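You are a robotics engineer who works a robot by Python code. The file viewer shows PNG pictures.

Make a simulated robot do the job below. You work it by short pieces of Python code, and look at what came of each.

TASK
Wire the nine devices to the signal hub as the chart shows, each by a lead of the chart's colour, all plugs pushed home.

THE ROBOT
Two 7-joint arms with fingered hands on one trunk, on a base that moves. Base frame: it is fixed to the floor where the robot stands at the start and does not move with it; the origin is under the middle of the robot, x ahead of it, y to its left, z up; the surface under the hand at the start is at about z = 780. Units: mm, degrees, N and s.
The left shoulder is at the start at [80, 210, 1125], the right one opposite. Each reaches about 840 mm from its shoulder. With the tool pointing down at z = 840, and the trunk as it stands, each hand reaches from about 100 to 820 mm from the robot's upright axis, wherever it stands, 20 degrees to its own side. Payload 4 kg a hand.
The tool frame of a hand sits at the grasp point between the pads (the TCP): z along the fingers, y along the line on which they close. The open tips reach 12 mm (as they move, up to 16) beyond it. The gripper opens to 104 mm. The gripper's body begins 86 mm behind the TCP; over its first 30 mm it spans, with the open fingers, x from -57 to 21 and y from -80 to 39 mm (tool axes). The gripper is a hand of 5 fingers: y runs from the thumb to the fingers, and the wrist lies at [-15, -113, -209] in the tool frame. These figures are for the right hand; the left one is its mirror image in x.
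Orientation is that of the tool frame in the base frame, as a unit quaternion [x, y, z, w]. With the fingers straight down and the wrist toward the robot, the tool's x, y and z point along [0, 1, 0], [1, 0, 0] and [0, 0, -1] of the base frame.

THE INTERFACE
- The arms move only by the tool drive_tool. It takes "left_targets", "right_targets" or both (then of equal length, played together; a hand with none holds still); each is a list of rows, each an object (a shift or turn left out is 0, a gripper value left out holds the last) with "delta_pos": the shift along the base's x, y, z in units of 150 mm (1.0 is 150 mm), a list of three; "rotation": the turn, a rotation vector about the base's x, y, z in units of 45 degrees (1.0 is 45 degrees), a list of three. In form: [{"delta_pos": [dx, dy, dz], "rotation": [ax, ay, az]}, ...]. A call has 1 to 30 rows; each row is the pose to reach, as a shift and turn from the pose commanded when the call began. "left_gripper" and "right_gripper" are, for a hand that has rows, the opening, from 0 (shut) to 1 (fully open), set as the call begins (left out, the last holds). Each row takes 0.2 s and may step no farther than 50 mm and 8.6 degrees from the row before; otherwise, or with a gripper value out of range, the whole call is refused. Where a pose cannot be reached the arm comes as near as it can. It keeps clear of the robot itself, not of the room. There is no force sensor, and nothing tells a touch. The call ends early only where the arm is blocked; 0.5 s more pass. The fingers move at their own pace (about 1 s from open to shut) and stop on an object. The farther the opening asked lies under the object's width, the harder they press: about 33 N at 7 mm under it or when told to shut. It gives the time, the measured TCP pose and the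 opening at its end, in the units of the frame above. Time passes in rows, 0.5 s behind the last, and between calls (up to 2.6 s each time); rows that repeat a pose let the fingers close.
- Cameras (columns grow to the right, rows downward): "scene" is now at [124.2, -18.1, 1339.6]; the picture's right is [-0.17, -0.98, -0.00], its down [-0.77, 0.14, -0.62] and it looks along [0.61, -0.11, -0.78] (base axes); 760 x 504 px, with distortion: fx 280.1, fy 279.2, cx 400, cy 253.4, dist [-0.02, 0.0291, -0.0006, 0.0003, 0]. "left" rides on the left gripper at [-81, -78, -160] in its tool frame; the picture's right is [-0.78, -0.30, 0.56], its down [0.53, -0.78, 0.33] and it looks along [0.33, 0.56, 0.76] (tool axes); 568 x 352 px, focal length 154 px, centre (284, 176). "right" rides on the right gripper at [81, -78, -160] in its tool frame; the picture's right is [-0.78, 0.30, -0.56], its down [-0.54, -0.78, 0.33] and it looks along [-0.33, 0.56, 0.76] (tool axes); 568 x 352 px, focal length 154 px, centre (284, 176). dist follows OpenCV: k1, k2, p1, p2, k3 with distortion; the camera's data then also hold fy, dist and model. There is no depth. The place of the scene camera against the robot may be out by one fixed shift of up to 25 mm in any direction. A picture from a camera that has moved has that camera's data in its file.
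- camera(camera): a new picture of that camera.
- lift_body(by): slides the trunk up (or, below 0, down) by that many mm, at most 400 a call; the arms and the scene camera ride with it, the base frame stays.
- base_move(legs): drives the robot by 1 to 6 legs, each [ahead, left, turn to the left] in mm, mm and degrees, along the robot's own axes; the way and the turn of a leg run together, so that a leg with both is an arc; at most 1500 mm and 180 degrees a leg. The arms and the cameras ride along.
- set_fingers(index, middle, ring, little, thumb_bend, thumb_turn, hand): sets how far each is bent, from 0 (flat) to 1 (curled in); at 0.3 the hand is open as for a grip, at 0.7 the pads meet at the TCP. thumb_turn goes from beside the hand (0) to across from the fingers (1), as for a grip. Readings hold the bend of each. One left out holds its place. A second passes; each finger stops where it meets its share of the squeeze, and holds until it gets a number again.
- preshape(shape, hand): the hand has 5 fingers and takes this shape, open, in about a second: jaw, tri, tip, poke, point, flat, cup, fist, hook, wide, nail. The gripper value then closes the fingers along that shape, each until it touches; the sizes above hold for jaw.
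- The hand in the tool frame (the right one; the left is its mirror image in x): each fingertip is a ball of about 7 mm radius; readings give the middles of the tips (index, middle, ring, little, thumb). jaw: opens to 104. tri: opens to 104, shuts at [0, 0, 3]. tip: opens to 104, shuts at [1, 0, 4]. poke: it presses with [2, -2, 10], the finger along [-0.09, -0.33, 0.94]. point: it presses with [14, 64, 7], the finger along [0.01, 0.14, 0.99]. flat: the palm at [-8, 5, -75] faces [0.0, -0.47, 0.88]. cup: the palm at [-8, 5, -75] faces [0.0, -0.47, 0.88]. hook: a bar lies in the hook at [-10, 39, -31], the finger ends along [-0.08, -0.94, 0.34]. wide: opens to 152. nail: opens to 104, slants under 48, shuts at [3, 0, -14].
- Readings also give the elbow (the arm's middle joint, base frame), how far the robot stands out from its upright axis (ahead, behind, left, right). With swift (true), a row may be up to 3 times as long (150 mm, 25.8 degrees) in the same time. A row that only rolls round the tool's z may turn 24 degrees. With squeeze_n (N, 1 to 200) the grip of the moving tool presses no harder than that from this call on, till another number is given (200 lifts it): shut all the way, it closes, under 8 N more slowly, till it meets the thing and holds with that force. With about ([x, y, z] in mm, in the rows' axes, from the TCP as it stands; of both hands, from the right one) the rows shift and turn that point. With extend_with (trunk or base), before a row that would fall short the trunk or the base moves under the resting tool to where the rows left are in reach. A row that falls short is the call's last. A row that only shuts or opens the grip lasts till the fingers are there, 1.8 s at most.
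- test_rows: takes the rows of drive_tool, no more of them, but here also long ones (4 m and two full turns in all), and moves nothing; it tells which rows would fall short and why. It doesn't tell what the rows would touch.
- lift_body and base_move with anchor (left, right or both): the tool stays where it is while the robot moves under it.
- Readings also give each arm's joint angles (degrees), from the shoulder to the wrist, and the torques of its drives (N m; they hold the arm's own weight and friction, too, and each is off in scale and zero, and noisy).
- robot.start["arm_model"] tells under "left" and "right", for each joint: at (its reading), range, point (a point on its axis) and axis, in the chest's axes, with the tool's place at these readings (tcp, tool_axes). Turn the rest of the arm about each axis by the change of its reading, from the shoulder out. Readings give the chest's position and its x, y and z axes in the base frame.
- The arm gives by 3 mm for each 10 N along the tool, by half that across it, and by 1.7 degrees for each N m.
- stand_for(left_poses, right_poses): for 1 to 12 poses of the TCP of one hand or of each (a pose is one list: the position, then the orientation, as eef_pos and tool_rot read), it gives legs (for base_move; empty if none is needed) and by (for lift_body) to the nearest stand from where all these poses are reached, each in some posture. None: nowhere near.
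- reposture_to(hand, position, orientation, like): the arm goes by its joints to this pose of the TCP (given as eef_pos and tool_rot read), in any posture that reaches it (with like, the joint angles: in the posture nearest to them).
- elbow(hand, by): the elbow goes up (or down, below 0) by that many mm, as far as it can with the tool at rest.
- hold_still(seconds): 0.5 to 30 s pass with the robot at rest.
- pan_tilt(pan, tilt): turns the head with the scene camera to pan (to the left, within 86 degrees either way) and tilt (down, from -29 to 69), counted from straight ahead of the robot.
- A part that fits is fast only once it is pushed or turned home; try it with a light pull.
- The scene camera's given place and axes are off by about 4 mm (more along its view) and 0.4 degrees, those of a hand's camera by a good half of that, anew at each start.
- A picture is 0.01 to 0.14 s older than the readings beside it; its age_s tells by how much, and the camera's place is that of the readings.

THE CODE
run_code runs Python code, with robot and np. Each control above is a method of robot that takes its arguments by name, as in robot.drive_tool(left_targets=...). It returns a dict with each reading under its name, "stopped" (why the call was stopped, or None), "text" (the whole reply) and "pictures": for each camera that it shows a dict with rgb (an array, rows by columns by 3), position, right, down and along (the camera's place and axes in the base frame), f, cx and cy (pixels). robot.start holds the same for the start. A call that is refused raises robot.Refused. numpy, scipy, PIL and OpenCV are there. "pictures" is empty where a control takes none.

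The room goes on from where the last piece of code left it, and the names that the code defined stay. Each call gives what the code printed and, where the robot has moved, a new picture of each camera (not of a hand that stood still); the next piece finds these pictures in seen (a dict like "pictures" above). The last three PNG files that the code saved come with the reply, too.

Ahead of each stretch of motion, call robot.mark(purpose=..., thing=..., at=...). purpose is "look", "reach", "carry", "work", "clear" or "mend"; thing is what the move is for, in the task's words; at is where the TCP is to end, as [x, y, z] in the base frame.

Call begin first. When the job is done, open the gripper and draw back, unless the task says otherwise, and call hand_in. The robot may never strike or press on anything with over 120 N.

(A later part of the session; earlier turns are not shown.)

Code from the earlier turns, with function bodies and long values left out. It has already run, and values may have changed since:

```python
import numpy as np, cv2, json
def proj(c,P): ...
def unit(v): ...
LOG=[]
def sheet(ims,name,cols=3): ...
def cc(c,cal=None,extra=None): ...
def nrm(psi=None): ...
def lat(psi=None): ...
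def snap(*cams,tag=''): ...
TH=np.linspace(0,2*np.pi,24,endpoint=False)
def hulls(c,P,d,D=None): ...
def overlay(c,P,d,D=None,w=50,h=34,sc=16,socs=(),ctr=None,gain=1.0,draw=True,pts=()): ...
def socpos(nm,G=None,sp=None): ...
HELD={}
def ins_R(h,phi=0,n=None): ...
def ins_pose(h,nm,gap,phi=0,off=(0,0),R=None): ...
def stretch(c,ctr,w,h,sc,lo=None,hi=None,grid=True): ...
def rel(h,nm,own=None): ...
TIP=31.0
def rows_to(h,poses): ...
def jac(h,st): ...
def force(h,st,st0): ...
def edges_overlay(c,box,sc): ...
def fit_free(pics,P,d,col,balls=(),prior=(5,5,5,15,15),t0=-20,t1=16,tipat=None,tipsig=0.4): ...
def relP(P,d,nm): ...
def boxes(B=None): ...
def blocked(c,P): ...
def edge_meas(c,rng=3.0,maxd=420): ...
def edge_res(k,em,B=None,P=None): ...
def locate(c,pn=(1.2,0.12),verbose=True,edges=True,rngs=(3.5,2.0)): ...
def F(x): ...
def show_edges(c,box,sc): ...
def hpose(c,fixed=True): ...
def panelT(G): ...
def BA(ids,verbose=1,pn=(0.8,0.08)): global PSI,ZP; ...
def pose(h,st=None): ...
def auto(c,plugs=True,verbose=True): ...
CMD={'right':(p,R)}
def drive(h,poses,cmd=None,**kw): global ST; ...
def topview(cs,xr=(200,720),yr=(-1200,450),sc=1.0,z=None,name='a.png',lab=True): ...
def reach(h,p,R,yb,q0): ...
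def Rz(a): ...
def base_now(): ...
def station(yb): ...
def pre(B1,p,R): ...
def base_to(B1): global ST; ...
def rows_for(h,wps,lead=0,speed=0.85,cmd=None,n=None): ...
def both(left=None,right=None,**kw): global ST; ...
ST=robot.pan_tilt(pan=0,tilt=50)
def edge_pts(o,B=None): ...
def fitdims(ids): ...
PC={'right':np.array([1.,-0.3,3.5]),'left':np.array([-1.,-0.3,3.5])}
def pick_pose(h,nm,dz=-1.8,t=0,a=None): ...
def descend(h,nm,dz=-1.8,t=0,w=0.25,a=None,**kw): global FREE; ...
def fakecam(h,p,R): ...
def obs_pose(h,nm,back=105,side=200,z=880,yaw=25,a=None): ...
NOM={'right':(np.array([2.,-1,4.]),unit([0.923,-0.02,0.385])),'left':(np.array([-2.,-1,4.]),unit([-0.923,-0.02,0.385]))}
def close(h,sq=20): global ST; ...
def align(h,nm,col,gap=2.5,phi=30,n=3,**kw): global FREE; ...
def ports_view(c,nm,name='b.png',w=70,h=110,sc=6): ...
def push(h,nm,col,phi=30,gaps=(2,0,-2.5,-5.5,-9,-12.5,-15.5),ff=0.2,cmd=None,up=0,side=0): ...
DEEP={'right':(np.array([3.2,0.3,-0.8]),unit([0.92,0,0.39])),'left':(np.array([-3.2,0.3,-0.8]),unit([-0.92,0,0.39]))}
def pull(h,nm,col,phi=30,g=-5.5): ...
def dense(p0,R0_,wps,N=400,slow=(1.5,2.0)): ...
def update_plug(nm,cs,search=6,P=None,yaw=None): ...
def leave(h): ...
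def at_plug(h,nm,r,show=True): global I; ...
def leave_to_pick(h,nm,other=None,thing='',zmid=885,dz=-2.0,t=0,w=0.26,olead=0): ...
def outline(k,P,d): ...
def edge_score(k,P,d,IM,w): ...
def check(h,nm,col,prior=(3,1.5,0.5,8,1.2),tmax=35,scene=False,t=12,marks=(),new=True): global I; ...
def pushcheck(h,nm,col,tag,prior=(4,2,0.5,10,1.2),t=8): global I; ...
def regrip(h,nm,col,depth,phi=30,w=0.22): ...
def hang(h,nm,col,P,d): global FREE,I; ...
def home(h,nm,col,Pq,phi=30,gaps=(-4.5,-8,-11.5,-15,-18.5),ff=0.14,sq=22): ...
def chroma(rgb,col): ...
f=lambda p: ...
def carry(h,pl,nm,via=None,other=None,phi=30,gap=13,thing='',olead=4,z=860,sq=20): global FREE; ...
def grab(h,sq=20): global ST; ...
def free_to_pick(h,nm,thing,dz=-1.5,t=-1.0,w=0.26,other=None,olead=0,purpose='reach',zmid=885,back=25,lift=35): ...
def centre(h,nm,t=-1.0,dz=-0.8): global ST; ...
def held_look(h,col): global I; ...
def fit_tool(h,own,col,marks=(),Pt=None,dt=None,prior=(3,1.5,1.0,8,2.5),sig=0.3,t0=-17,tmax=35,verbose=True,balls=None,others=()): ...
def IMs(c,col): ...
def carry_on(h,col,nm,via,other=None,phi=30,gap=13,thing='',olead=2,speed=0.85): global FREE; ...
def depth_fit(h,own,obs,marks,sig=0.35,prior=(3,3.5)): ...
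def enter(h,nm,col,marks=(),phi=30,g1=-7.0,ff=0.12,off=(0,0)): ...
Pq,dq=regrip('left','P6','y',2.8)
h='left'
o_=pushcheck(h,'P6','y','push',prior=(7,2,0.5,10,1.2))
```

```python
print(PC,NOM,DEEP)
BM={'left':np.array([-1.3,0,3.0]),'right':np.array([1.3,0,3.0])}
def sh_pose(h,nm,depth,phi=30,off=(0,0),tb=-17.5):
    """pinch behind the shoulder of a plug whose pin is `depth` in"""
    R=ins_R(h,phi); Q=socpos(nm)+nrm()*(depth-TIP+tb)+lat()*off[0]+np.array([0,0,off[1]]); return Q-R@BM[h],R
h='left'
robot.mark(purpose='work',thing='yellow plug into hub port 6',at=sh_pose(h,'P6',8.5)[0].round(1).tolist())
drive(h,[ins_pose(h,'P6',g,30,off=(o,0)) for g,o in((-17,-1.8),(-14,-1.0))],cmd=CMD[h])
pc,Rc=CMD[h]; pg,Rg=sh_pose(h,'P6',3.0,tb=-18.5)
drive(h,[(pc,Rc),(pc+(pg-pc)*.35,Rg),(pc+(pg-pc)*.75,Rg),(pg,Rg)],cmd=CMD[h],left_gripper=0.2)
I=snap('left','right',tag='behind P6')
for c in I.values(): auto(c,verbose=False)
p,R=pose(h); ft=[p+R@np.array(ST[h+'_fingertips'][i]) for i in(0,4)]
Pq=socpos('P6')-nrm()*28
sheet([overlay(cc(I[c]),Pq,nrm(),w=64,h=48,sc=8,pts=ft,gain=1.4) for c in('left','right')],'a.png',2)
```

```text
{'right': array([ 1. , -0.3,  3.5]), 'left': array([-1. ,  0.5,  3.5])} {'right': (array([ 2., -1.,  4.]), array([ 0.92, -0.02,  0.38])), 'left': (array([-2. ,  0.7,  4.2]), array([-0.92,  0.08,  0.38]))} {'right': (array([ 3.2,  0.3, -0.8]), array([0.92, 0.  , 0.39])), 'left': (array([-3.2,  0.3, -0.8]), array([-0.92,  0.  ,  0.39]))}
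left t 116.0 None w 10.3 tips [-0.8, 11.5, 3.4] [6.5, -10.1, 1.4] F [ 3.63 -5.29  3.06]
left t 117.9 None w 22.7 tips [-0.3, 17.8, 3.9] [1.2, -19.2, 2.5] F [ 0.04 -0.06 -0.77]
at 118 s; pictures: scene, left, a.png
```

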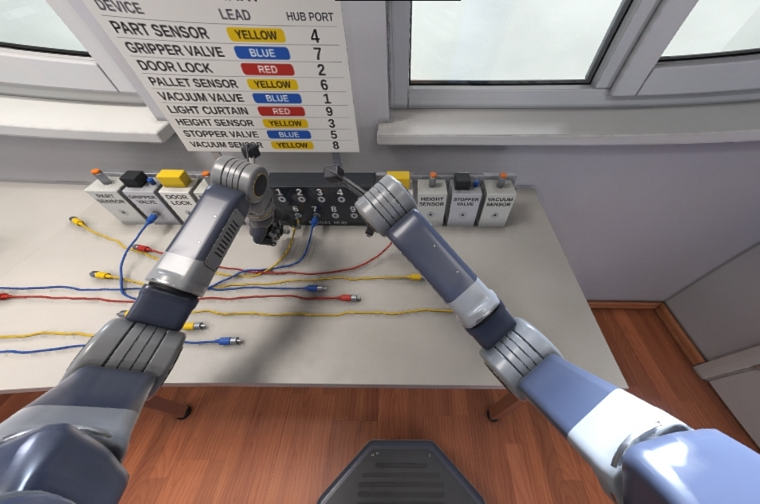

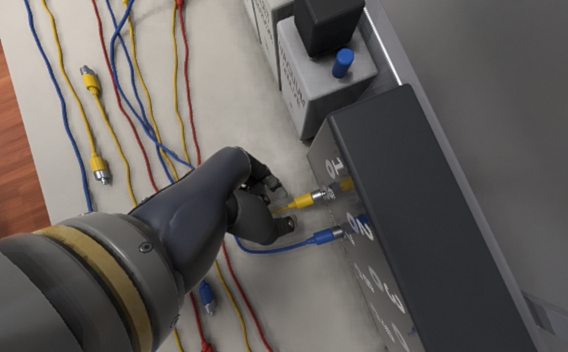

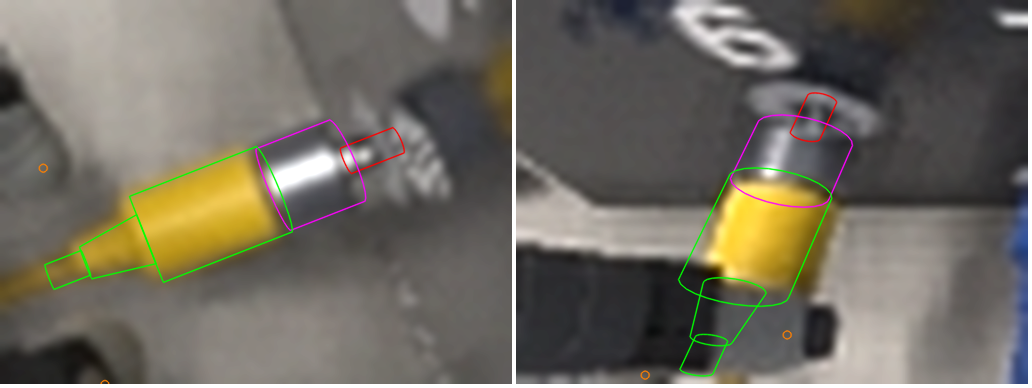

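```python
def seat_check(h,nm,col,depth=8.5,tag='home'):
    global I
    o='left' if h=='right' else 'right'; I=snap(h,o,tag=tag+' '+nm)
    for c in I.values(): auto(c,verbose=False)
    p,R=hpose(I[h]); sg=1 if h=='right' else -1; P=socpos(nm)-nrm()*(TIP-depth); ti,tt=[np.array(ST[h+'_fingertips'][i]) for i in(0,4)]
    print('balls t,left,up',[np.round([(p+R@x-P)@nrm(),(p+R@x-P)@lat(),(p+R@x-P)[2]],1) for x in(ti,tt)])
    balls=[(p+R@ti,8.),(p+R@tt,8.7),(p+R@(tt+[sg*1,-3,-9]),10),(p+R@(tt+[sg*1,-9,-19]),11),(p+R@(tt+[sg*1,-14,-31]),13)]
    Pt,dt=fit_tool(h,I[h],col,Pt=R.T@(P-p),dt=R.T@nrm(),prior=(4,2,0.5,6,1.2),tmax=21,balls=balls); Pf,d=p+R@Pt,R@dt; o_=relP(Pf,d,nm)
    sheet([overlay(cc(I[c]),Pf,d,w=54,h=40,sc=8,gain=1.4,socs=[socpos(nm)]) for c in(h,o)],'a.png',2); return o_
FREE=ST
drive(h,[CMD[h]]+[sh_pose(h,'P6',g) for g in(4,7,10,13,16)],cmd=CMD[h],left_gripper=0.0,squeeze_n=8)
seat_check(h,'P6','y',7)
```

```text
left t 120.5 None w 0.0 tips [-2.1, 4.8, 3.2] [-0.6, -5.7, 2.2] F [ 1.51 -2.74 -1.55]
balls t,left,up [array([-9.3,  5.1, -1.1]), array([-11.1,  -3.8,   4.4])]
dx [-5.16 -1.39 -0.08  4.35  0.13] P [-5.3  -1.62  6.34] d [-91.9    7.74  38.65] tip [-33.79   0.78  18.32] score 10.2
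P6 tip along,left,up [ 1.75  0.83 -0.49] body [-29.16  -1.24   0.62] yaw 3.8 pitch -2.0
at 120 s; pictures: scene, left, a.png
```

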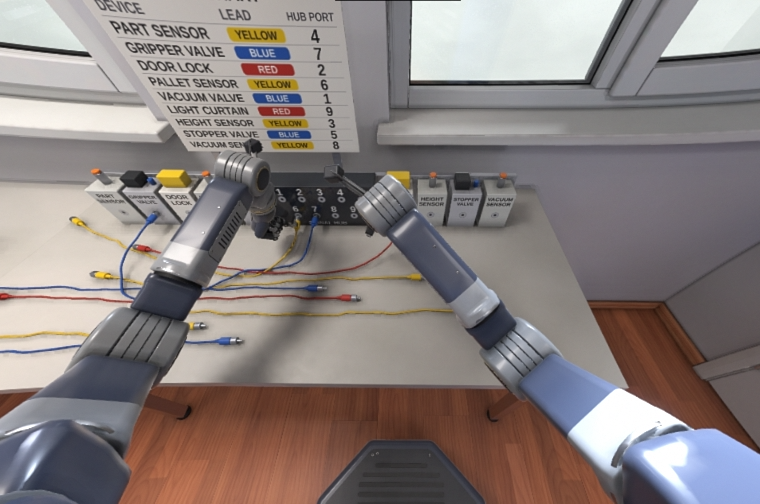

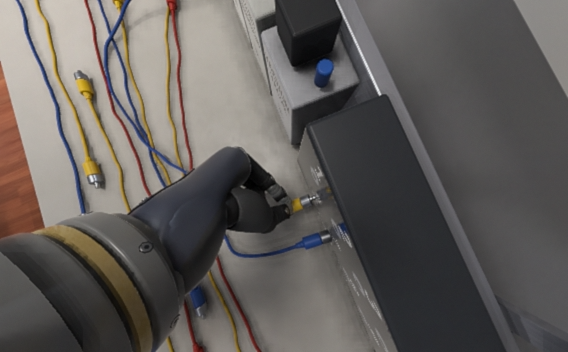

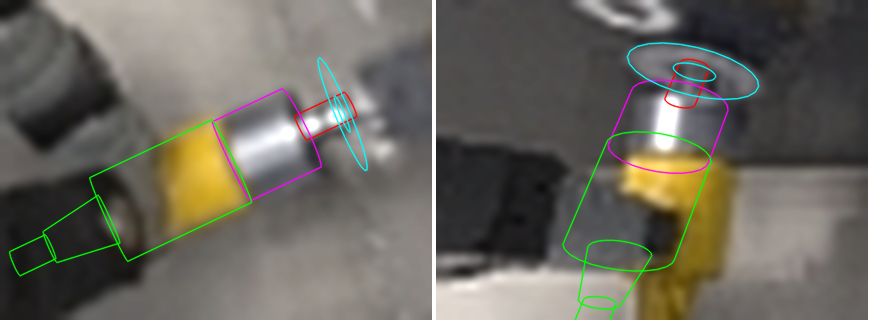

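```python
ids=[i for i,c in enumerate(LOG) if c['tag'] in('hang P6','behind P6','home P6','push P6','enter P6') and c['cam']=='right']
ims=[]
for i in ids:
    c=LOG[i]; k=cc(c); ims.append(overlay(k,socpos('P6')-nrm()*28,nrm(),w=40,h=46,sc=8,gain=1.4,socs=[socpos('P6')]))
print([LOG[i]['tag'] for i in ids]); sheet(ims,'a.png',3)
k=cc(I['right']);T=socpos('P6')-nrm()*28;u=proj(k,T)[0];print(u,proj(k,T+nrm())[0]-u,proj(k,T+lat())[0]-u,proj(k,T+[0,0,1])[0]-u)
k=cc(I['left']);u=proj(k,T)[0];print(u,proj(k,T+nrm())[0]-u,proj(k,T+lat())[0]-u,proj(k,T+[0,0,1])[0]-u)
```

```text
['enter P6', 'hang P6', 'push P6', 'push P6', 'behind P6', 'home P6']
[122.59 178.2 ] [ 0.27 -0.59] [-0.84  0.  ] [-0.46 -0.35]
[293.27 204.89] [ 0.75 -0.29] [-0.29 -0.76] [0.02 0.11]
at 120 s; pictures: a.png
```

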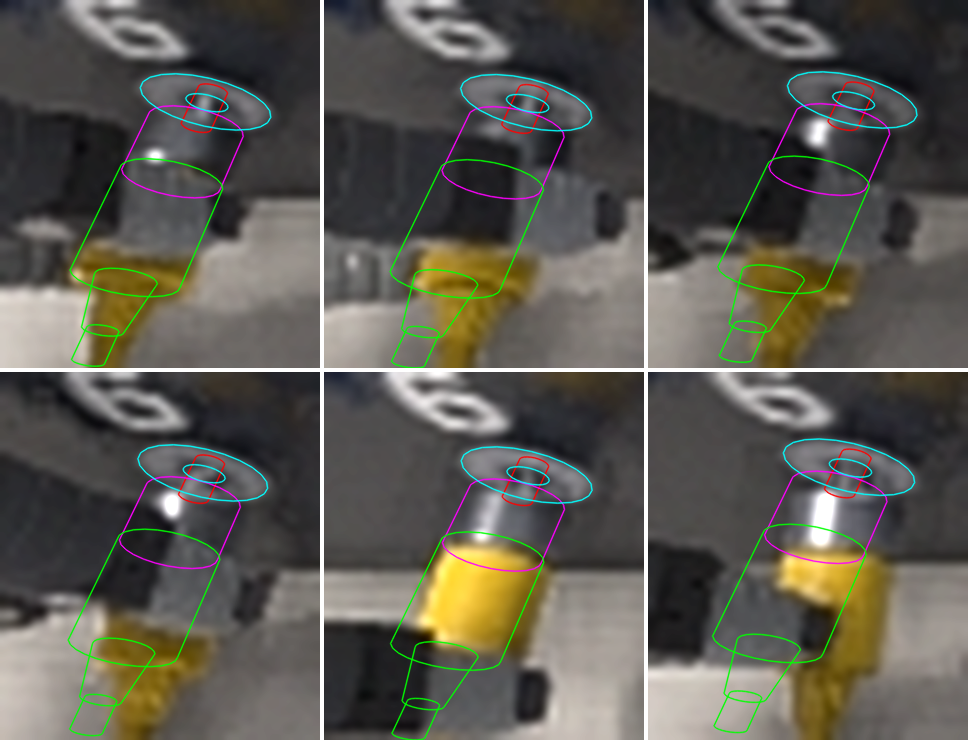

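```python
def two_fit(h,own,obs,col,marks,P,d,balls,prior=(3,3,6,10,15),tmax=22):
    p,R=hpose(own); Pt,dt=fit_tool(h,own,col,Pt=R.T@(P-p),dt=R.T@d,prior=prior,tmax=tmax,balls=balls,marks=[(own,obs,t,uv) for t,uv in marks]); return p+R@Pt,R@dt
def gridview(c,P,d,w=44,hh=44,sc=12,t=4,nm=None):
    k=cc(c); ctr=proj(k,P+t*d)[0]; im=stretch(c,ctr,w,hh,sc,None,None); im2=im.copy(); x0=int(round(ctr[0]))-w//2;y0=int(round(ctr[1]))-hh//2
    T=lambda uv:np.round(((uv-[x0,y0]+0.5)*sc-0.5)*16).astype(np.int32)
    for _,kk,hl in hulls(k,P,d): cv2.polylines(im2,[T(hl)],True,{'c':(0,255,0),'m':(255,0,255),'p':(255,0,0)}[kk],1,cv2.LINE_AA,4)
    if nm:
        for rr in(9.3,3): cv2.polylines(im2,[T(proj(k,socpos(nm)+rr*(np.outer(np.cos(TH),lat())+np.outer(np.sin(TH),[0,0,1.]))))],True,(0,255,255),1,cv2.LINE_AA,4)
    return im,im2
h='left'; p,R=hpose(I[h]); ti,tt=[np.array(ST[h+'_fingertips'][i]) for i in(0,4)]
balls=[(p+R@ti,8.),(p+R@tt,8.7),(p+R@(tt+[-1,-3,-9]),10),(p+R@(tt+[-1,-9,-19]),11)]
d0=unit(nrm()+[0,0,0.26]+lat()*0.06); P0=socpos('P6')+nrm()*2.3-d0*TIP
a=gridview(I['left'],P0,d0,nm='P6',sc=10);b=gridview(I['right'],P0,d0,nm='P6',sc=10); sheet([a[0],b[0],a[1],b[1]],'a.png',2)
```

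```text
at 120 s; pictures: a.png
```

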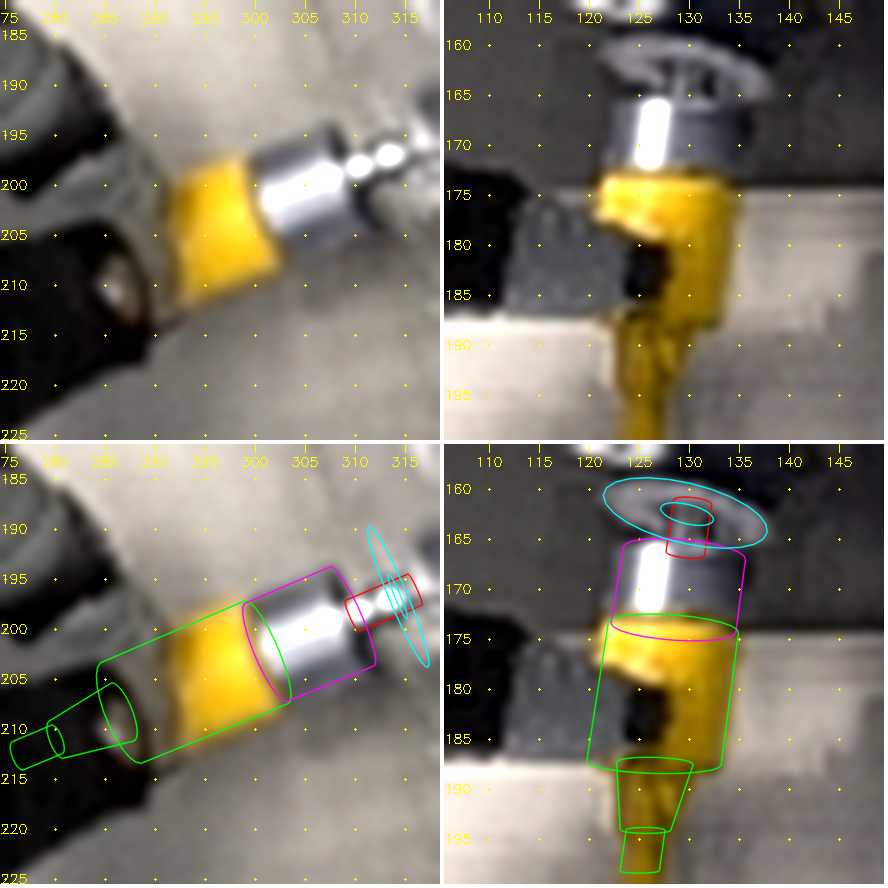

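```python
robot.mark(purpose='mend',thing='yellow plug drooping in hub port 6',at=ins_pose('left','P6',-3,30)[0].round(1).tolist())
HELD[h]=DEEP[h]; Rg=ins_R(h,30); Pq=P0+[0,0,1.0]; pg=Pq-Rg@DEEP[h][0]; pc,Rc=CMD[h]
drive(h,[(pc,Rc),(pc+(pg-pc)*.3,Rg),(pc+(pg-pc)*.7,Rg),(pg,Rg)],cmd=CMD[h],left_gripper=0.24)
I=snap('left','right',tag='hang P6'); FREE=ST
for c in I.values(): auto(c,verbose=False)
a=gridview(I['left'],P0,d0,nm='P6',sc=10);b=gridview(I['right'],P0,d0,nm='P6',sc=10); sheet([a[0],b[0],a[1],b[1]],'a.png',2)
```

```text
left t 122.2 None w 25.9 tips [-0.3, 20.3, 4.5] [-0.1, -20.7, 3.1] F [-0.59  0.    1.11]
at 122 s; pictures: scene, left, a.png
```

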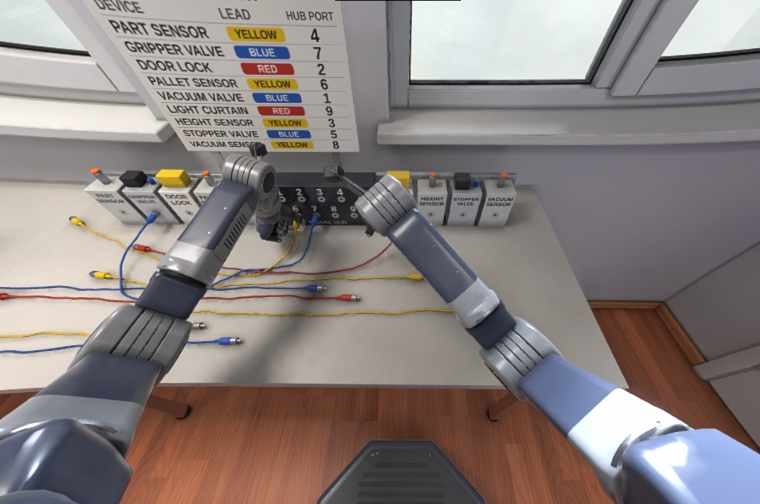

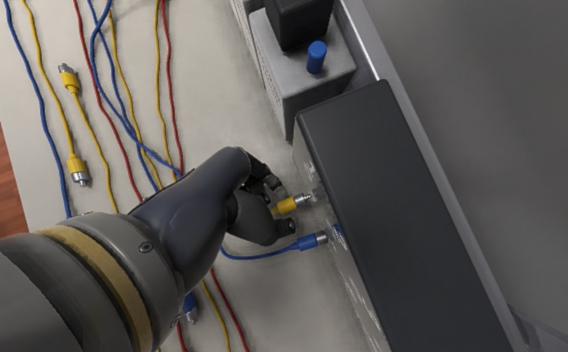

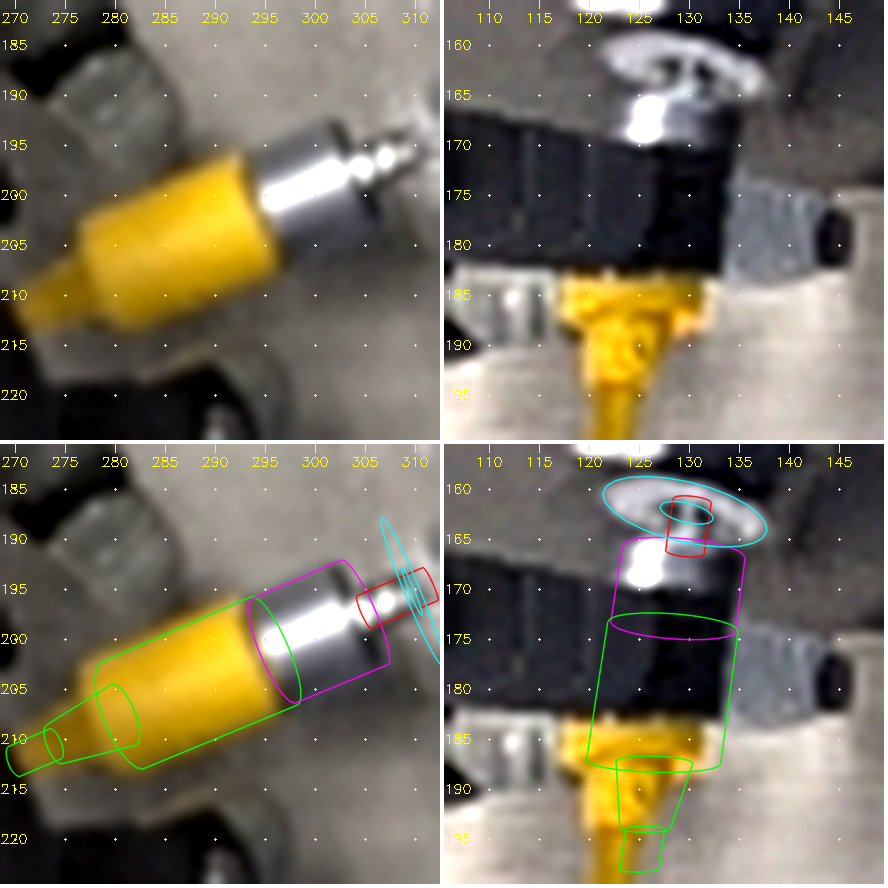

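```python
def openballs(h,own):
    p,R=hpose(own); sg=1 if h=='right' else -1
    return [(p+R@np.array([sg*x,y,z]),r) for x,y,z,r in[(1,19,4,8.),(3,23,-8,9),(1,-19,3,8.7),(2,-22,-6,10),(2,-27,-16,11),(2,-31,-28,13),(0,-36,-42,17),(-2,-38,-55,21),(-3,-36,-70,21),(-10,5,-30,11)]]
d1=unit(nrm()+[0,0,0.15]+lat()*0.06); P1=socpos('P6')+nrm()*1.5-d1*TIP
P1,d1=two_fit(h,I[h],I['right'],'y',[(-9,(124.3,185.5)),(-19,(122.3,195.5)),(26,(129.3,164.5))],P1,d1,openballs(h,I[h]),prior=(2,2,3,6,8),tmax=22.5)
relP(P1,d1,'P6')
a=gridview(I['left'],P1,d1,nm='P6',sc=10);b=gridview(I['right'],P1,d1,nm='P6',sc=10); sheet([a[1],b[1]],'a.png',2)
```

```text
dx [ 0.86 -0.03  0.23  1.75 -0.75] P [-3.93 -0.96 -2.87] d [-96.82   1.07  25.01] tip [-33.95  -0.63   4.89] score 12.8 marks [-0.16  0.1   0.06]
P6 tip along,left,up [ 2.38  0.76 -0.48] body [-28.3   -1.7   -4.25] yaw 4.5 pitch 7.0
at 122 s; pictures: a.png
```

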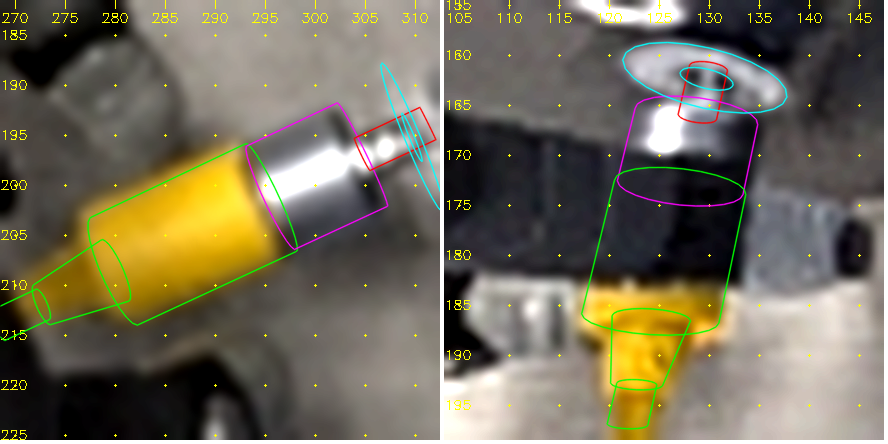

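```python
p,R=pose(h); HELD[h]=(np.array([-3.9,0.3,-2.8]),DEEP[h][1])
robot.mark(purpose='work',thing='yellow plug into hub port 6',at=ins_pose('left','P6',-8.5,30)[0].round(1).tolist())
drive(h,[(p,R),ins_pose(h,'P6',-3.5,30,off=(-0.3,-2)),ins_pose(h,'P6',-6,30,off=(-0.5,0))],cmd=(p,R),left_gripper=0.0,squeeze_n=24)
def side_check(h,nm,col,tag):
    global I
    o='left' if h=='right' else 'right'; I=snap(h,o,tag=tag+' '+nm)
    for c in I.values(): auto(c,verbose=False)
    H0=HELD[h]; print('hand:',end=' '); rel(h,nm,I[h]); Hf=fit_tool(h,I[h],col,tmax=21,prior=(4,2,0.5,10,1.2)); p,R=hpose(I[h]); P,d=p+R@Hf[0],R@Hf[1]; print('plug:',end=' '); relP(P,d,nm)
    a=gridview(I[h],P,d,nm=nm,sc=10,hh=40);b=gridview(I[o],P,d,nm=nm,sc=10,hh=40); sheet([a[0],b[0],a[1],b[1]],'a.png',2); return P,d
Pf,df=side_check(h,'P6','y','level')
```

```text
left t 124.0 None w 9.8 tips [-1.0, 9.8, 3.0] [-1.0, -10.0, 1.7] F [ 3.64 -1.11  3.77]
hand: P6 tip along,left,up [ 2.35 -1.54 -0.73] yaw -0.2 pitch -0.5
dx [-1.19  2.66  0.06 -1.92 -0.06] P [-2.83  2.96 -3.32] d [-91.98  -3.36  39.1 ] tip [-31.34   1.92   8.81] score 9.9
plug: P6 tip along,left,up [ 1.14 -0.12 -1.51] body [-29.84   0.91  -1.75] yaw -1.9 pitch 0.4
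at 124 s; pictures: scene, left, a.png
```

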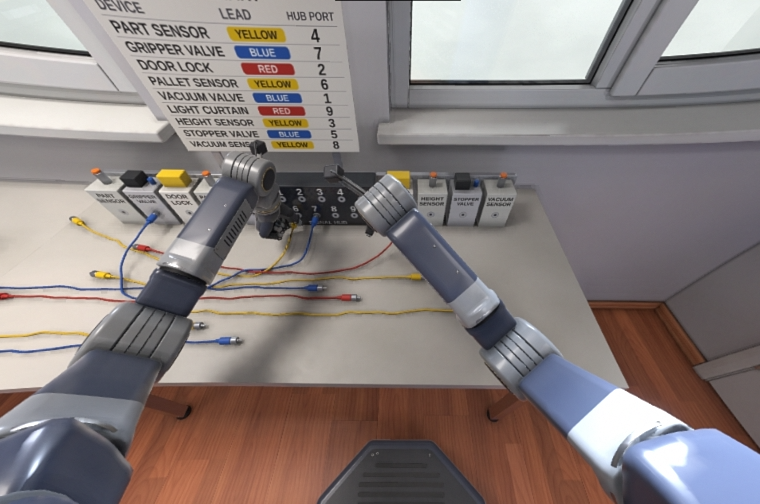

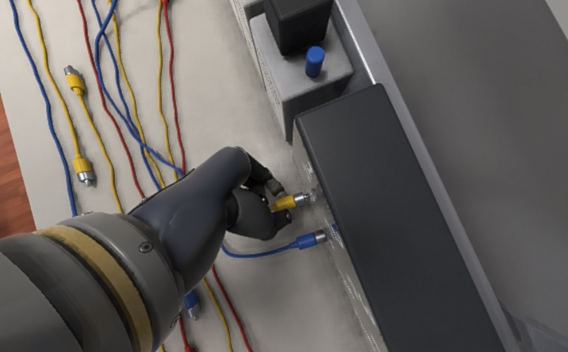

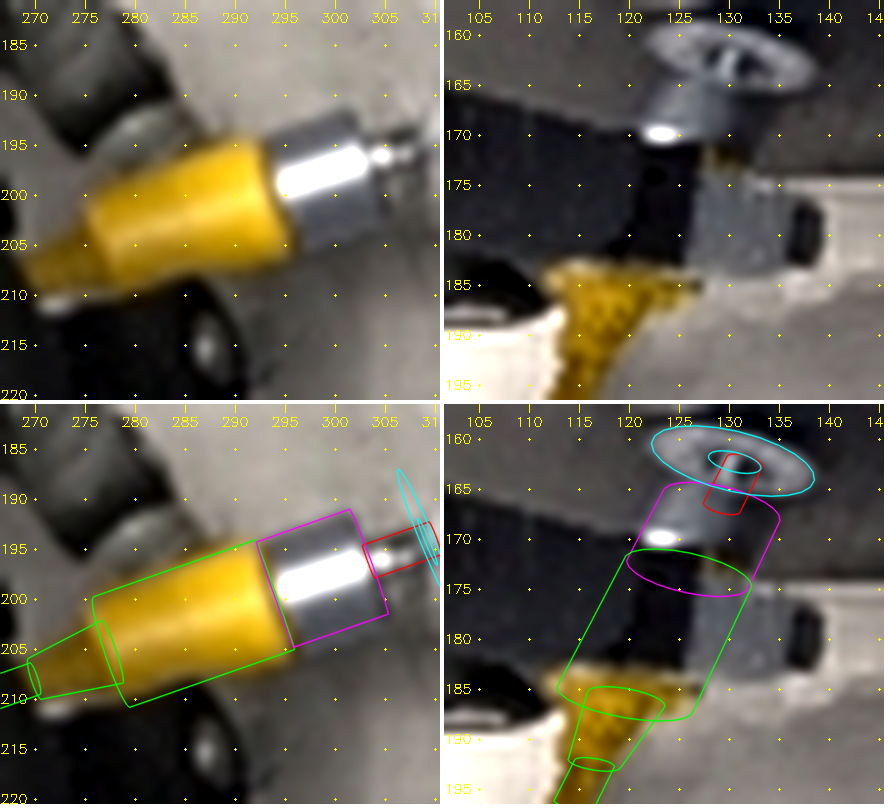

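```python
drive(h,[ins_pose(h,'P6',g,30,off=(-1.0-0.14*(-g-6),0)) for g in(-8,-11,-14,-17,-19.5)],cmd=CMD[h])
Pf,df=side_check(h,'P6','y','push')
```

```text
left t 125.4 None w 8.4 tips [-1.8, 4.4, 2.4] [2.9, -2.3, -1.1] F [7.11 2.46 8.42]
hand: P6 tip along,left,up [13.25 -5.26 -4.56] yaw -0.1 pitch -0.5
dx [-8.1   6.43  0.24  2.83  0.41] P [ 3.46  6.73 -6.18] d [-92.23   4.93  38.32] tip [-25.13   8.26   5.7 ] score 5.8
plug: P6 tip along,left,up [ 5.09  1.86 -8.1 ] body [-25.86   0.48  -7.24] yaw 2.5 pitch -1.6
at 125 s; pictures: scene, left, a.png
```

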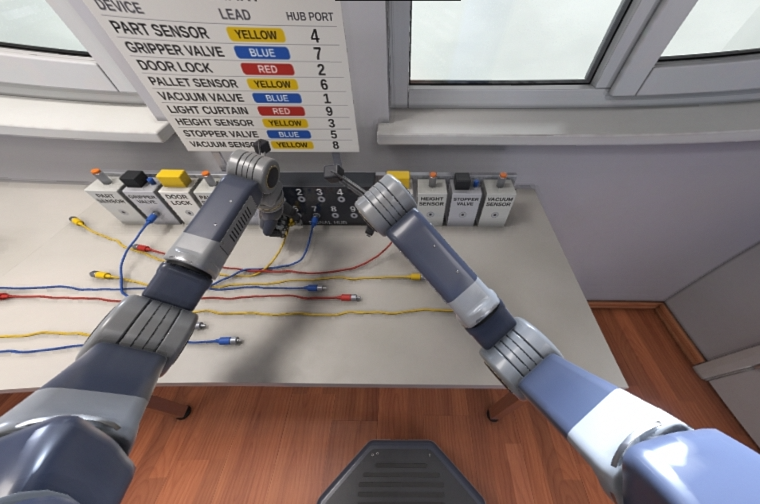

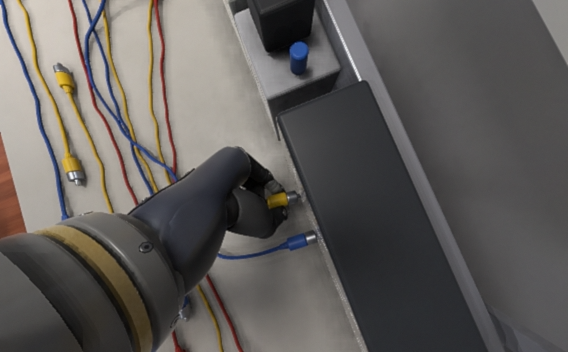

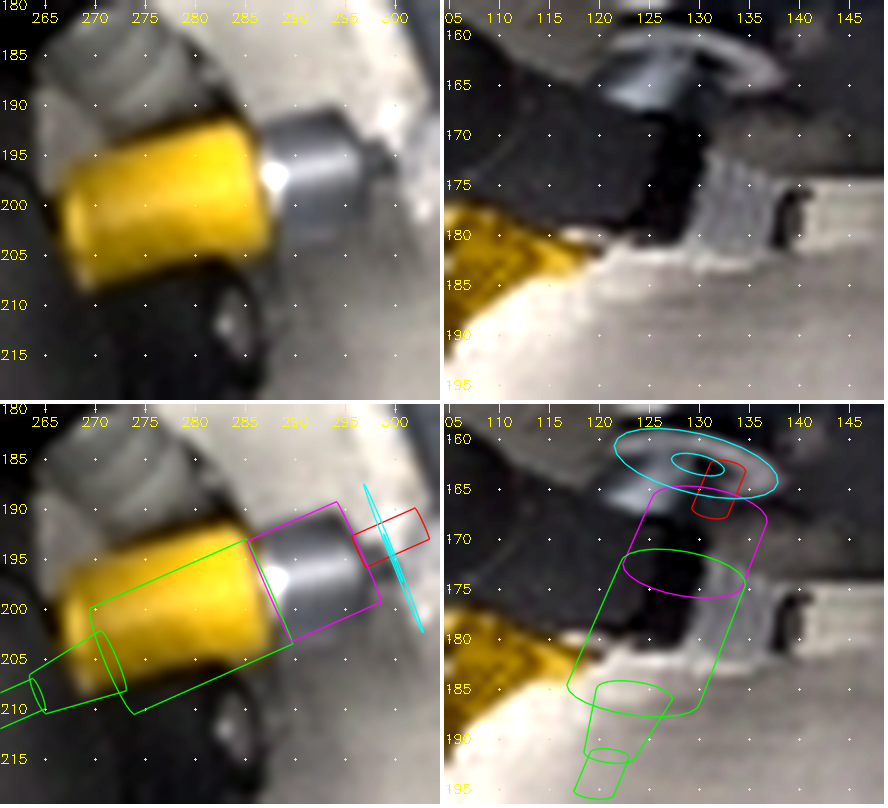

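```python
def fork_pose(h,nm,depth,phi=30,off=(0,0),tb=-16.5,sit=6.0):
    """closed fingertips under the boot, against the shoulder of a plug whose pin is `depth` in"""
    sg=1 if h=='right' else -1; H0=HELD[h]; HELD[h]=DEEP[h]; R=ins_R(h,phi); HELD[h]=H0
    Q=socpos(nm)+nrm()*(depth-TIP+tb)+lat()*off[0]+np.array([0,0,off[1]]); vup=np.array([sg*0.39,0,-0.92])
    return Q-R@(np.array([sg*1.5,-0.3,2.8])+vup*sit),R
robot.mark(purpose='mend',thing='yellow plug in hub port 6',at=fork_pose(h,'P6',2.5)[0].round(1).tolist())
drive(h,[ins_pose(h,'P6',g,30,off=o) for g,o in((-16.5,(-4,-5)),(-15,(-5.5,-9)),(-14.5,(-6,-11)))],cmd=CMD[h])
pc,Rc=CMD[h]; pg,Rg=fork_pose(h,'P6',2.5,off=(-1.5,-5),tb=-19); print(pg-pc)
drive(h,[(pc,Rc),(pc,Rc),(pc+(pg-pc)*.3,Rg),(pc+(pg-pc)*.7,Rg),(pg,Rg)],cmd=CMD[h],left_gripper=0.22)
I=snap('left','right',tag='behind P6'); FREE=ST
for c in I.values(): auto(c,verbose=False)
a=gridview(I['left'],P1,d1,nm='P6',sc=8,w=56,hh=52,t=-3);b=gridview(I['right'],P1,d1,nm='P6',sc=8,w=56,hh=52,t=-3); sheet([a[0],b[0],a[1],b[1]],'a.png',2)
```

```text
left t 126.5 None w 5.5 tips [-3.3, 2.7, 1.4] [3.7, -3.2, 0.7] F [ 1.15 -0.48  1.48]
[-30.56   7.16   5.78]
left t 128.5 None w 23.3 tips [0.6, 19.2, 3.5] [0.0, -19.1, 3.0] F [ 0.88 -0.41 -1.66]
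at 129 s; pictures: scene, left, a.png
```

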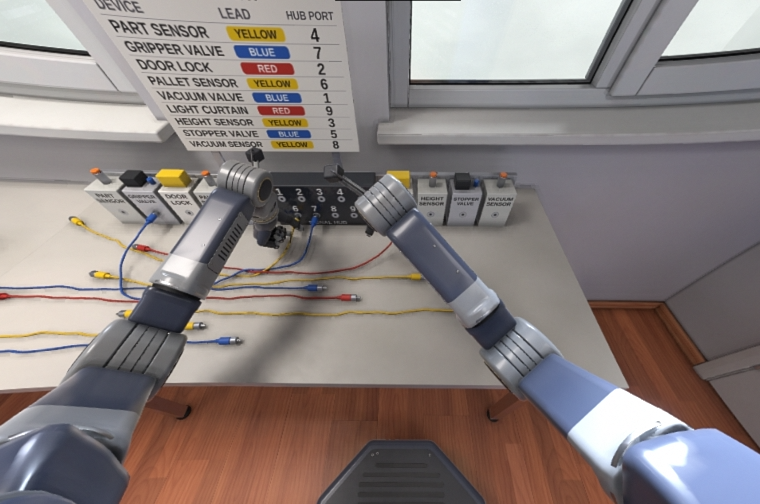

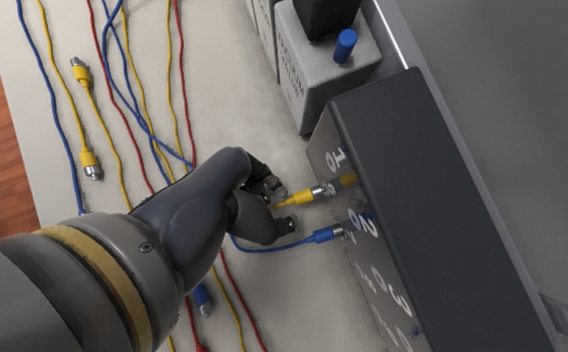

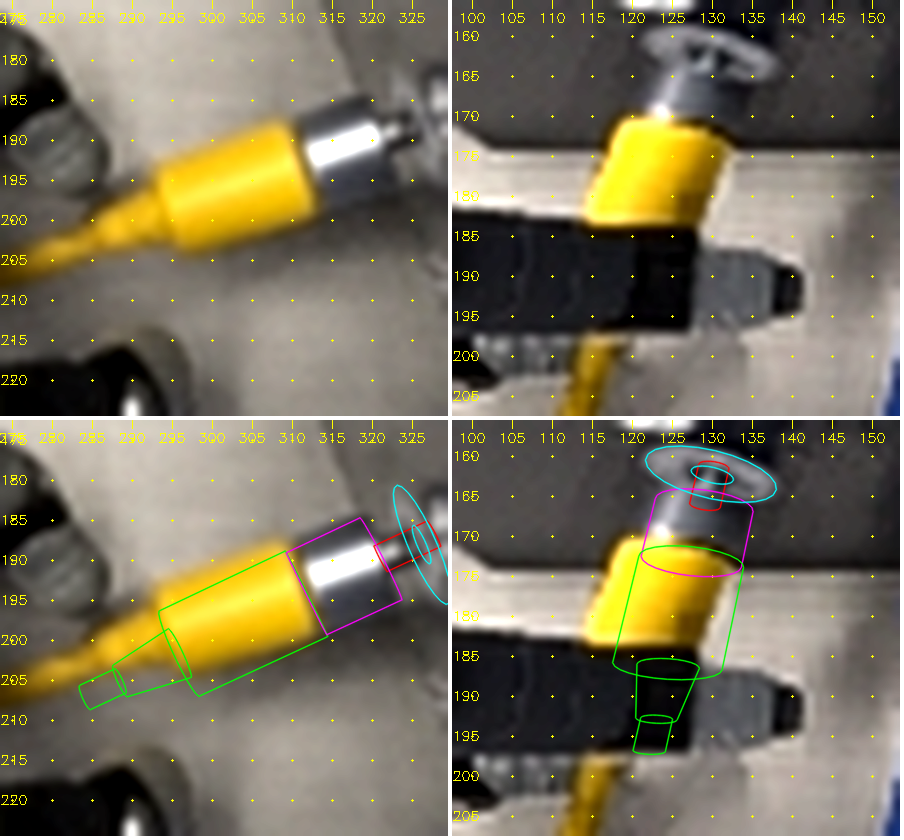

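```python
def fork_check(h,nm,col,depth,tag='fork',marks=()):
    global I
    o='left' if h=='right' else 'right'; I=snap(h,o,tag=tag+' '+nm)
    for c in I.values(): auto(c,verbose=False)
    p,R=hpose(I[h]); sg=1 if h=='right' else -1; P=socpos(nm)-nrm()*(TIP-depth); ti,tt=[np.array(ST[h+'_fingertips'][i]) for i in(0,4)]
    balls=[(p+R@ti,7.),(p+R@tt,7.7),(p+R@(tt+[sg*1,-4,-9]),10),(p+R@(tt+[sg*1,-10,-19]),11),(p+R@(tt+[sg*1,-16,-31]),13)]
    Pt,dt=fit_tool(h,I[h],col,Pt=R.T@(P-p),dt=R.T@nrm(),prior=(4,2,0.5,6,1.2),tmax=21,balls=balls,verbose=False); Pf,d=p+R@Pt,R@dt; o_=relP(Pf,d,nm)
    print('balls t,left,up',[np.round([(p+R@x-Pf)@nrm(),(p+R@x-P)@lat(),(p+R@x-P)[2]],1) for x in(ti,tt)])
    a=gridview(I[h],Pf,d,nm=nm,sc=8,w=56,hh=44);b=gridview(I[o],Pf,d,nm=nm,sc=8,w=56,hh=44); sheet([a[0],b[0],a[1],b[1]],'a.png',2); return o_
robot.mark(purpose='work',thing='yellow plug into hub port 6',at=fork_pose(h,'P6',8.5)[0].round(1).tolist())
drive(h,[CMD[h],fork_pose(h,'P6',1.5,off=(-0.5,-2.5)),fork_pose(h,'P6',4,off=(0,-0.5)),fork_pose(h,'P6',6.5,off=(0,0))],cmd=CMD[h],left_gripper=0.0,squeeze_n=12)
fork_check(h,'P6','y',3.2)
```

```text
left t 130.6 None w 0.0 tips [-3.0, 4.0, 3.6] [2.4, -4.5, 2.3] F [ 5.69 -0.83  3.21]
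P6 tip along,left,up [ 4.6   1.   -0.37] body [-26.4    1.32  -0.64] yaw -0.6 pitch 0.5
balls t,left,up [array([-17.1,  -0.1,  -9. ]), array([-22.5,  -7.9,  -5.5])]
at 131 s; pictures: scene, left, a.png
```

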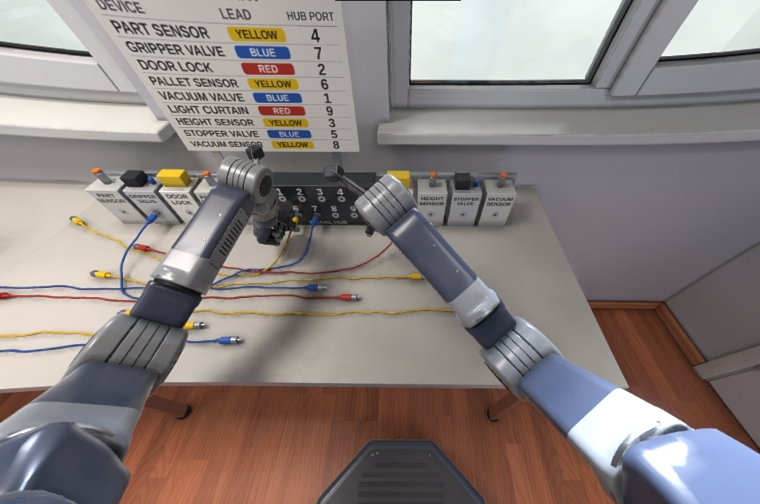

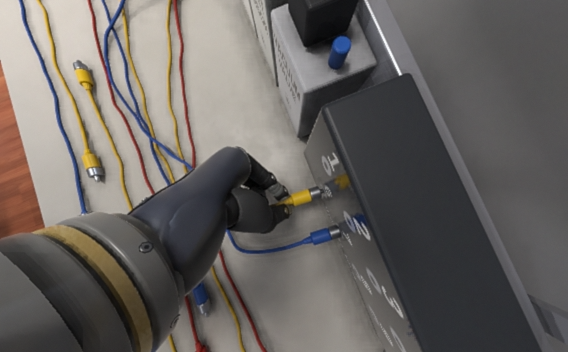

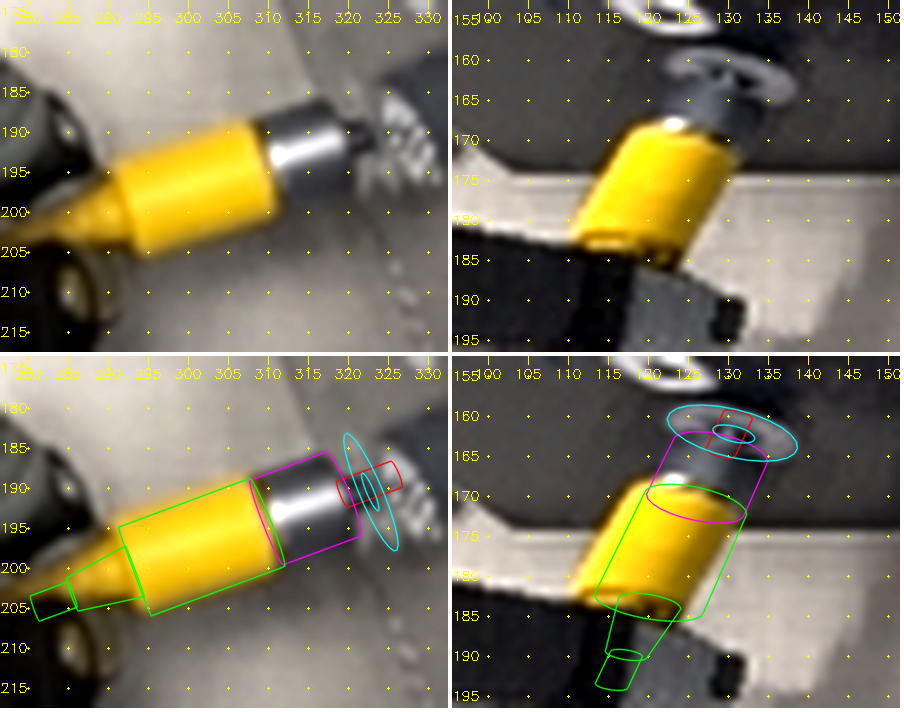

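```python
drive(h,[fork_pose(h,'P6',g,off=o) for g,o in((7,(0,-2)),(8.5,(-0.2,-3.2)),(11.5,(-0.4,-3.2)),(14.5,(-0.6,-3.0)),(17.5,(-0.8,-2.8)))],cmd=CMD[h])
fork_check(h,'P6','y',6)
```

```text
left t 132.0 None w 0.0 tips [-3.9, 4.0, 3.9] [3.2, -1.8, 0.8] F [15.18 -2.19  9.45]
P6 tip along,left,up [ 4.11  0.93 -0.47] body [-26.83   2.5   -1.33] yaw -2.9 pitch 1.6
balls t,left,up [array([-12.4,   1.5, -14.2]), array([-20.1,  -3.6, -11.2])]
at 132 s; pictures: scene, left, a.png
```

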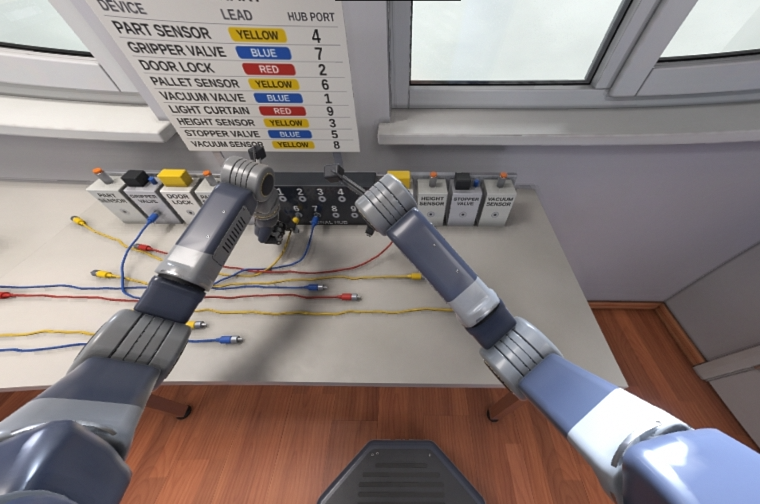

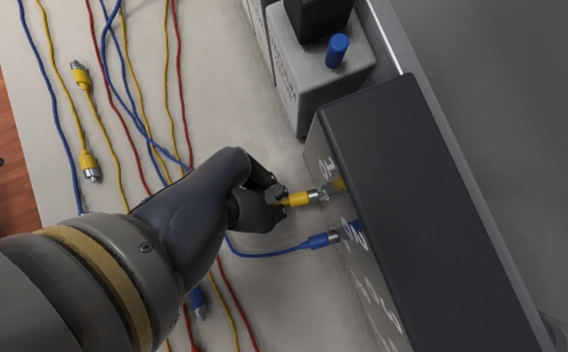

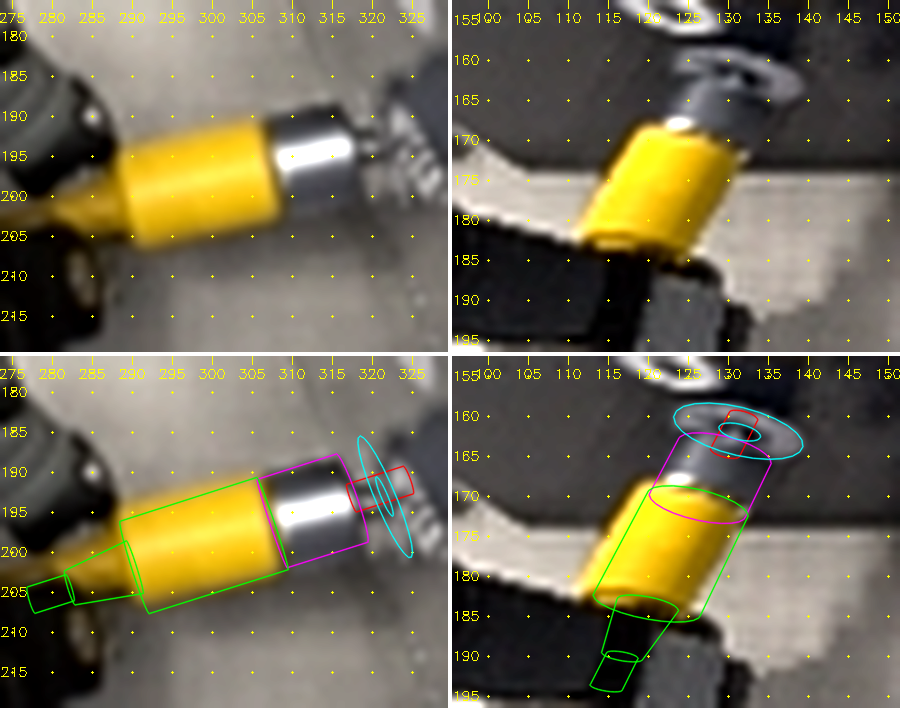

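```python
HELD[h]=DEEP[h]
pg,Rg=sh_pose(h,'P6',4.1,off=(0.3,-0.8),tb=-18)
drive(h,[fork_pose(h,'P6',g,off=o) for g,o in((12,(-0.5,-4)),(6,(0,-4)))],cmd=CMD[h])
pc,Rc=CMD[h]; print(pg-pc)
drive(h,[(pc+(pg-pc)*[.6,0,0],Rg),(pc+(pg-pc)*[1,.5,.5],Rg),(pg,Rg)],cmd=CMD[h],left_gripper=0.13); FREE=ST
fork_check(h,'P6','y',4.1,tag='behind')
```

```text
left t 133.0 None w 0.0 tips [-6.0, 3.4, 3.7] [3.1, -2.4, 0.6] F [ 0.63 -0.8   5.36]
[-3.07  3.39  8.77]
left t 133.9 None w 15.6 tips [-1.2, 13.9, 2.6] [0.2, -15.5, 3.1] F [-0.57  0.08  0.73]
P6 tip along,left,up [ 4.85  0.32 -0.03] body [-26.13   1.15  -0.55] yaw -1.5 pitch 0.9
balls t,left,up [array([-20.6,  12.1,  -6.9]), array([-21.7, -13.9,   7. ])]
at 134 s; pictures: scene, left, a.png
```

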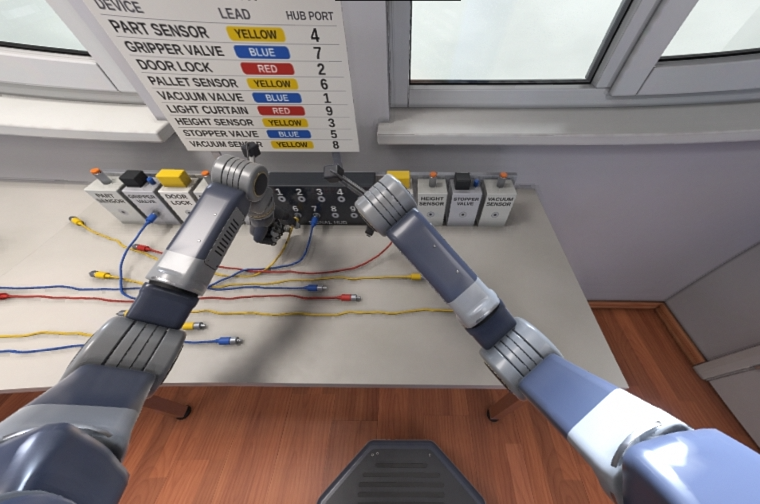

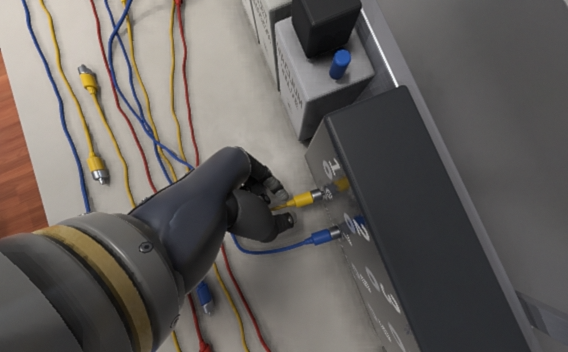

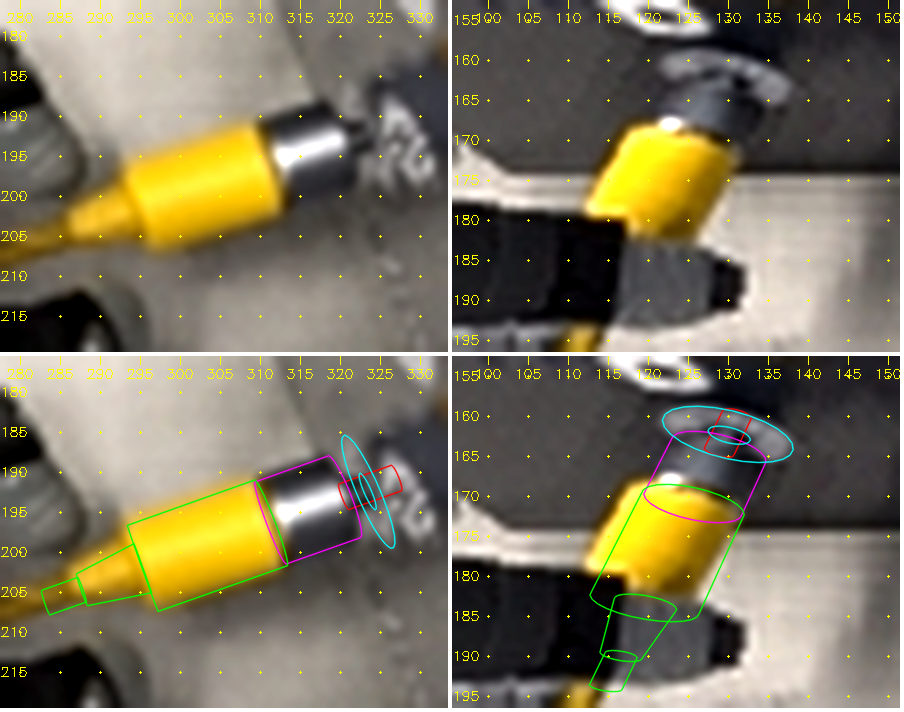

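```python
robot.mark(purpose='work',thing='yellow plug into hub port 6',at=sh_pose(h,'P6',8.5)[0].round(1).tolist())
drive(h,[sh_pose(h,'P6',4.4,off=(2.2,1.2),tb=-15.5)],cmd=CMD[h])
drive(h,[CMD[h]]+[sh_pose(h,'P6',g,off=o,tb=-15.5) for g,o in((6,(1.4,0.3)),(9,(0.7,-0.3)),(12,(0.3,-0.3)),(15,(0,-0.3)),(18,(-0.2,-0.3)))],cmd=CMD[h],left_gripper=0.0,squeeze_n=16)
fork_check(h,'P6','y',7,tag='push')
```

```text
left t 134.4 None w 16.2 tips [-1.7, 14.0, 4.1] [0.2, -15.5, 3.1] F [-0.15 -0.29  1.06]
left t 136.8 None w 0.9 tips [-1.2, 8.7, 5.3] [2.8, -6.0, 1.2] F [14.96 -2.89  2.96]
P6 tip along,left,up [ 4.78  1.19 -0.57] body [-26.19   2.3   -1.23] yaw -2.1 pitch 1.2
balls t,left,up [array([-11.3,   9.4,  -7.2]), array([-16.4,  -2.3,   2.1])]
at 137 s; pictures: scene, left, a.png
```

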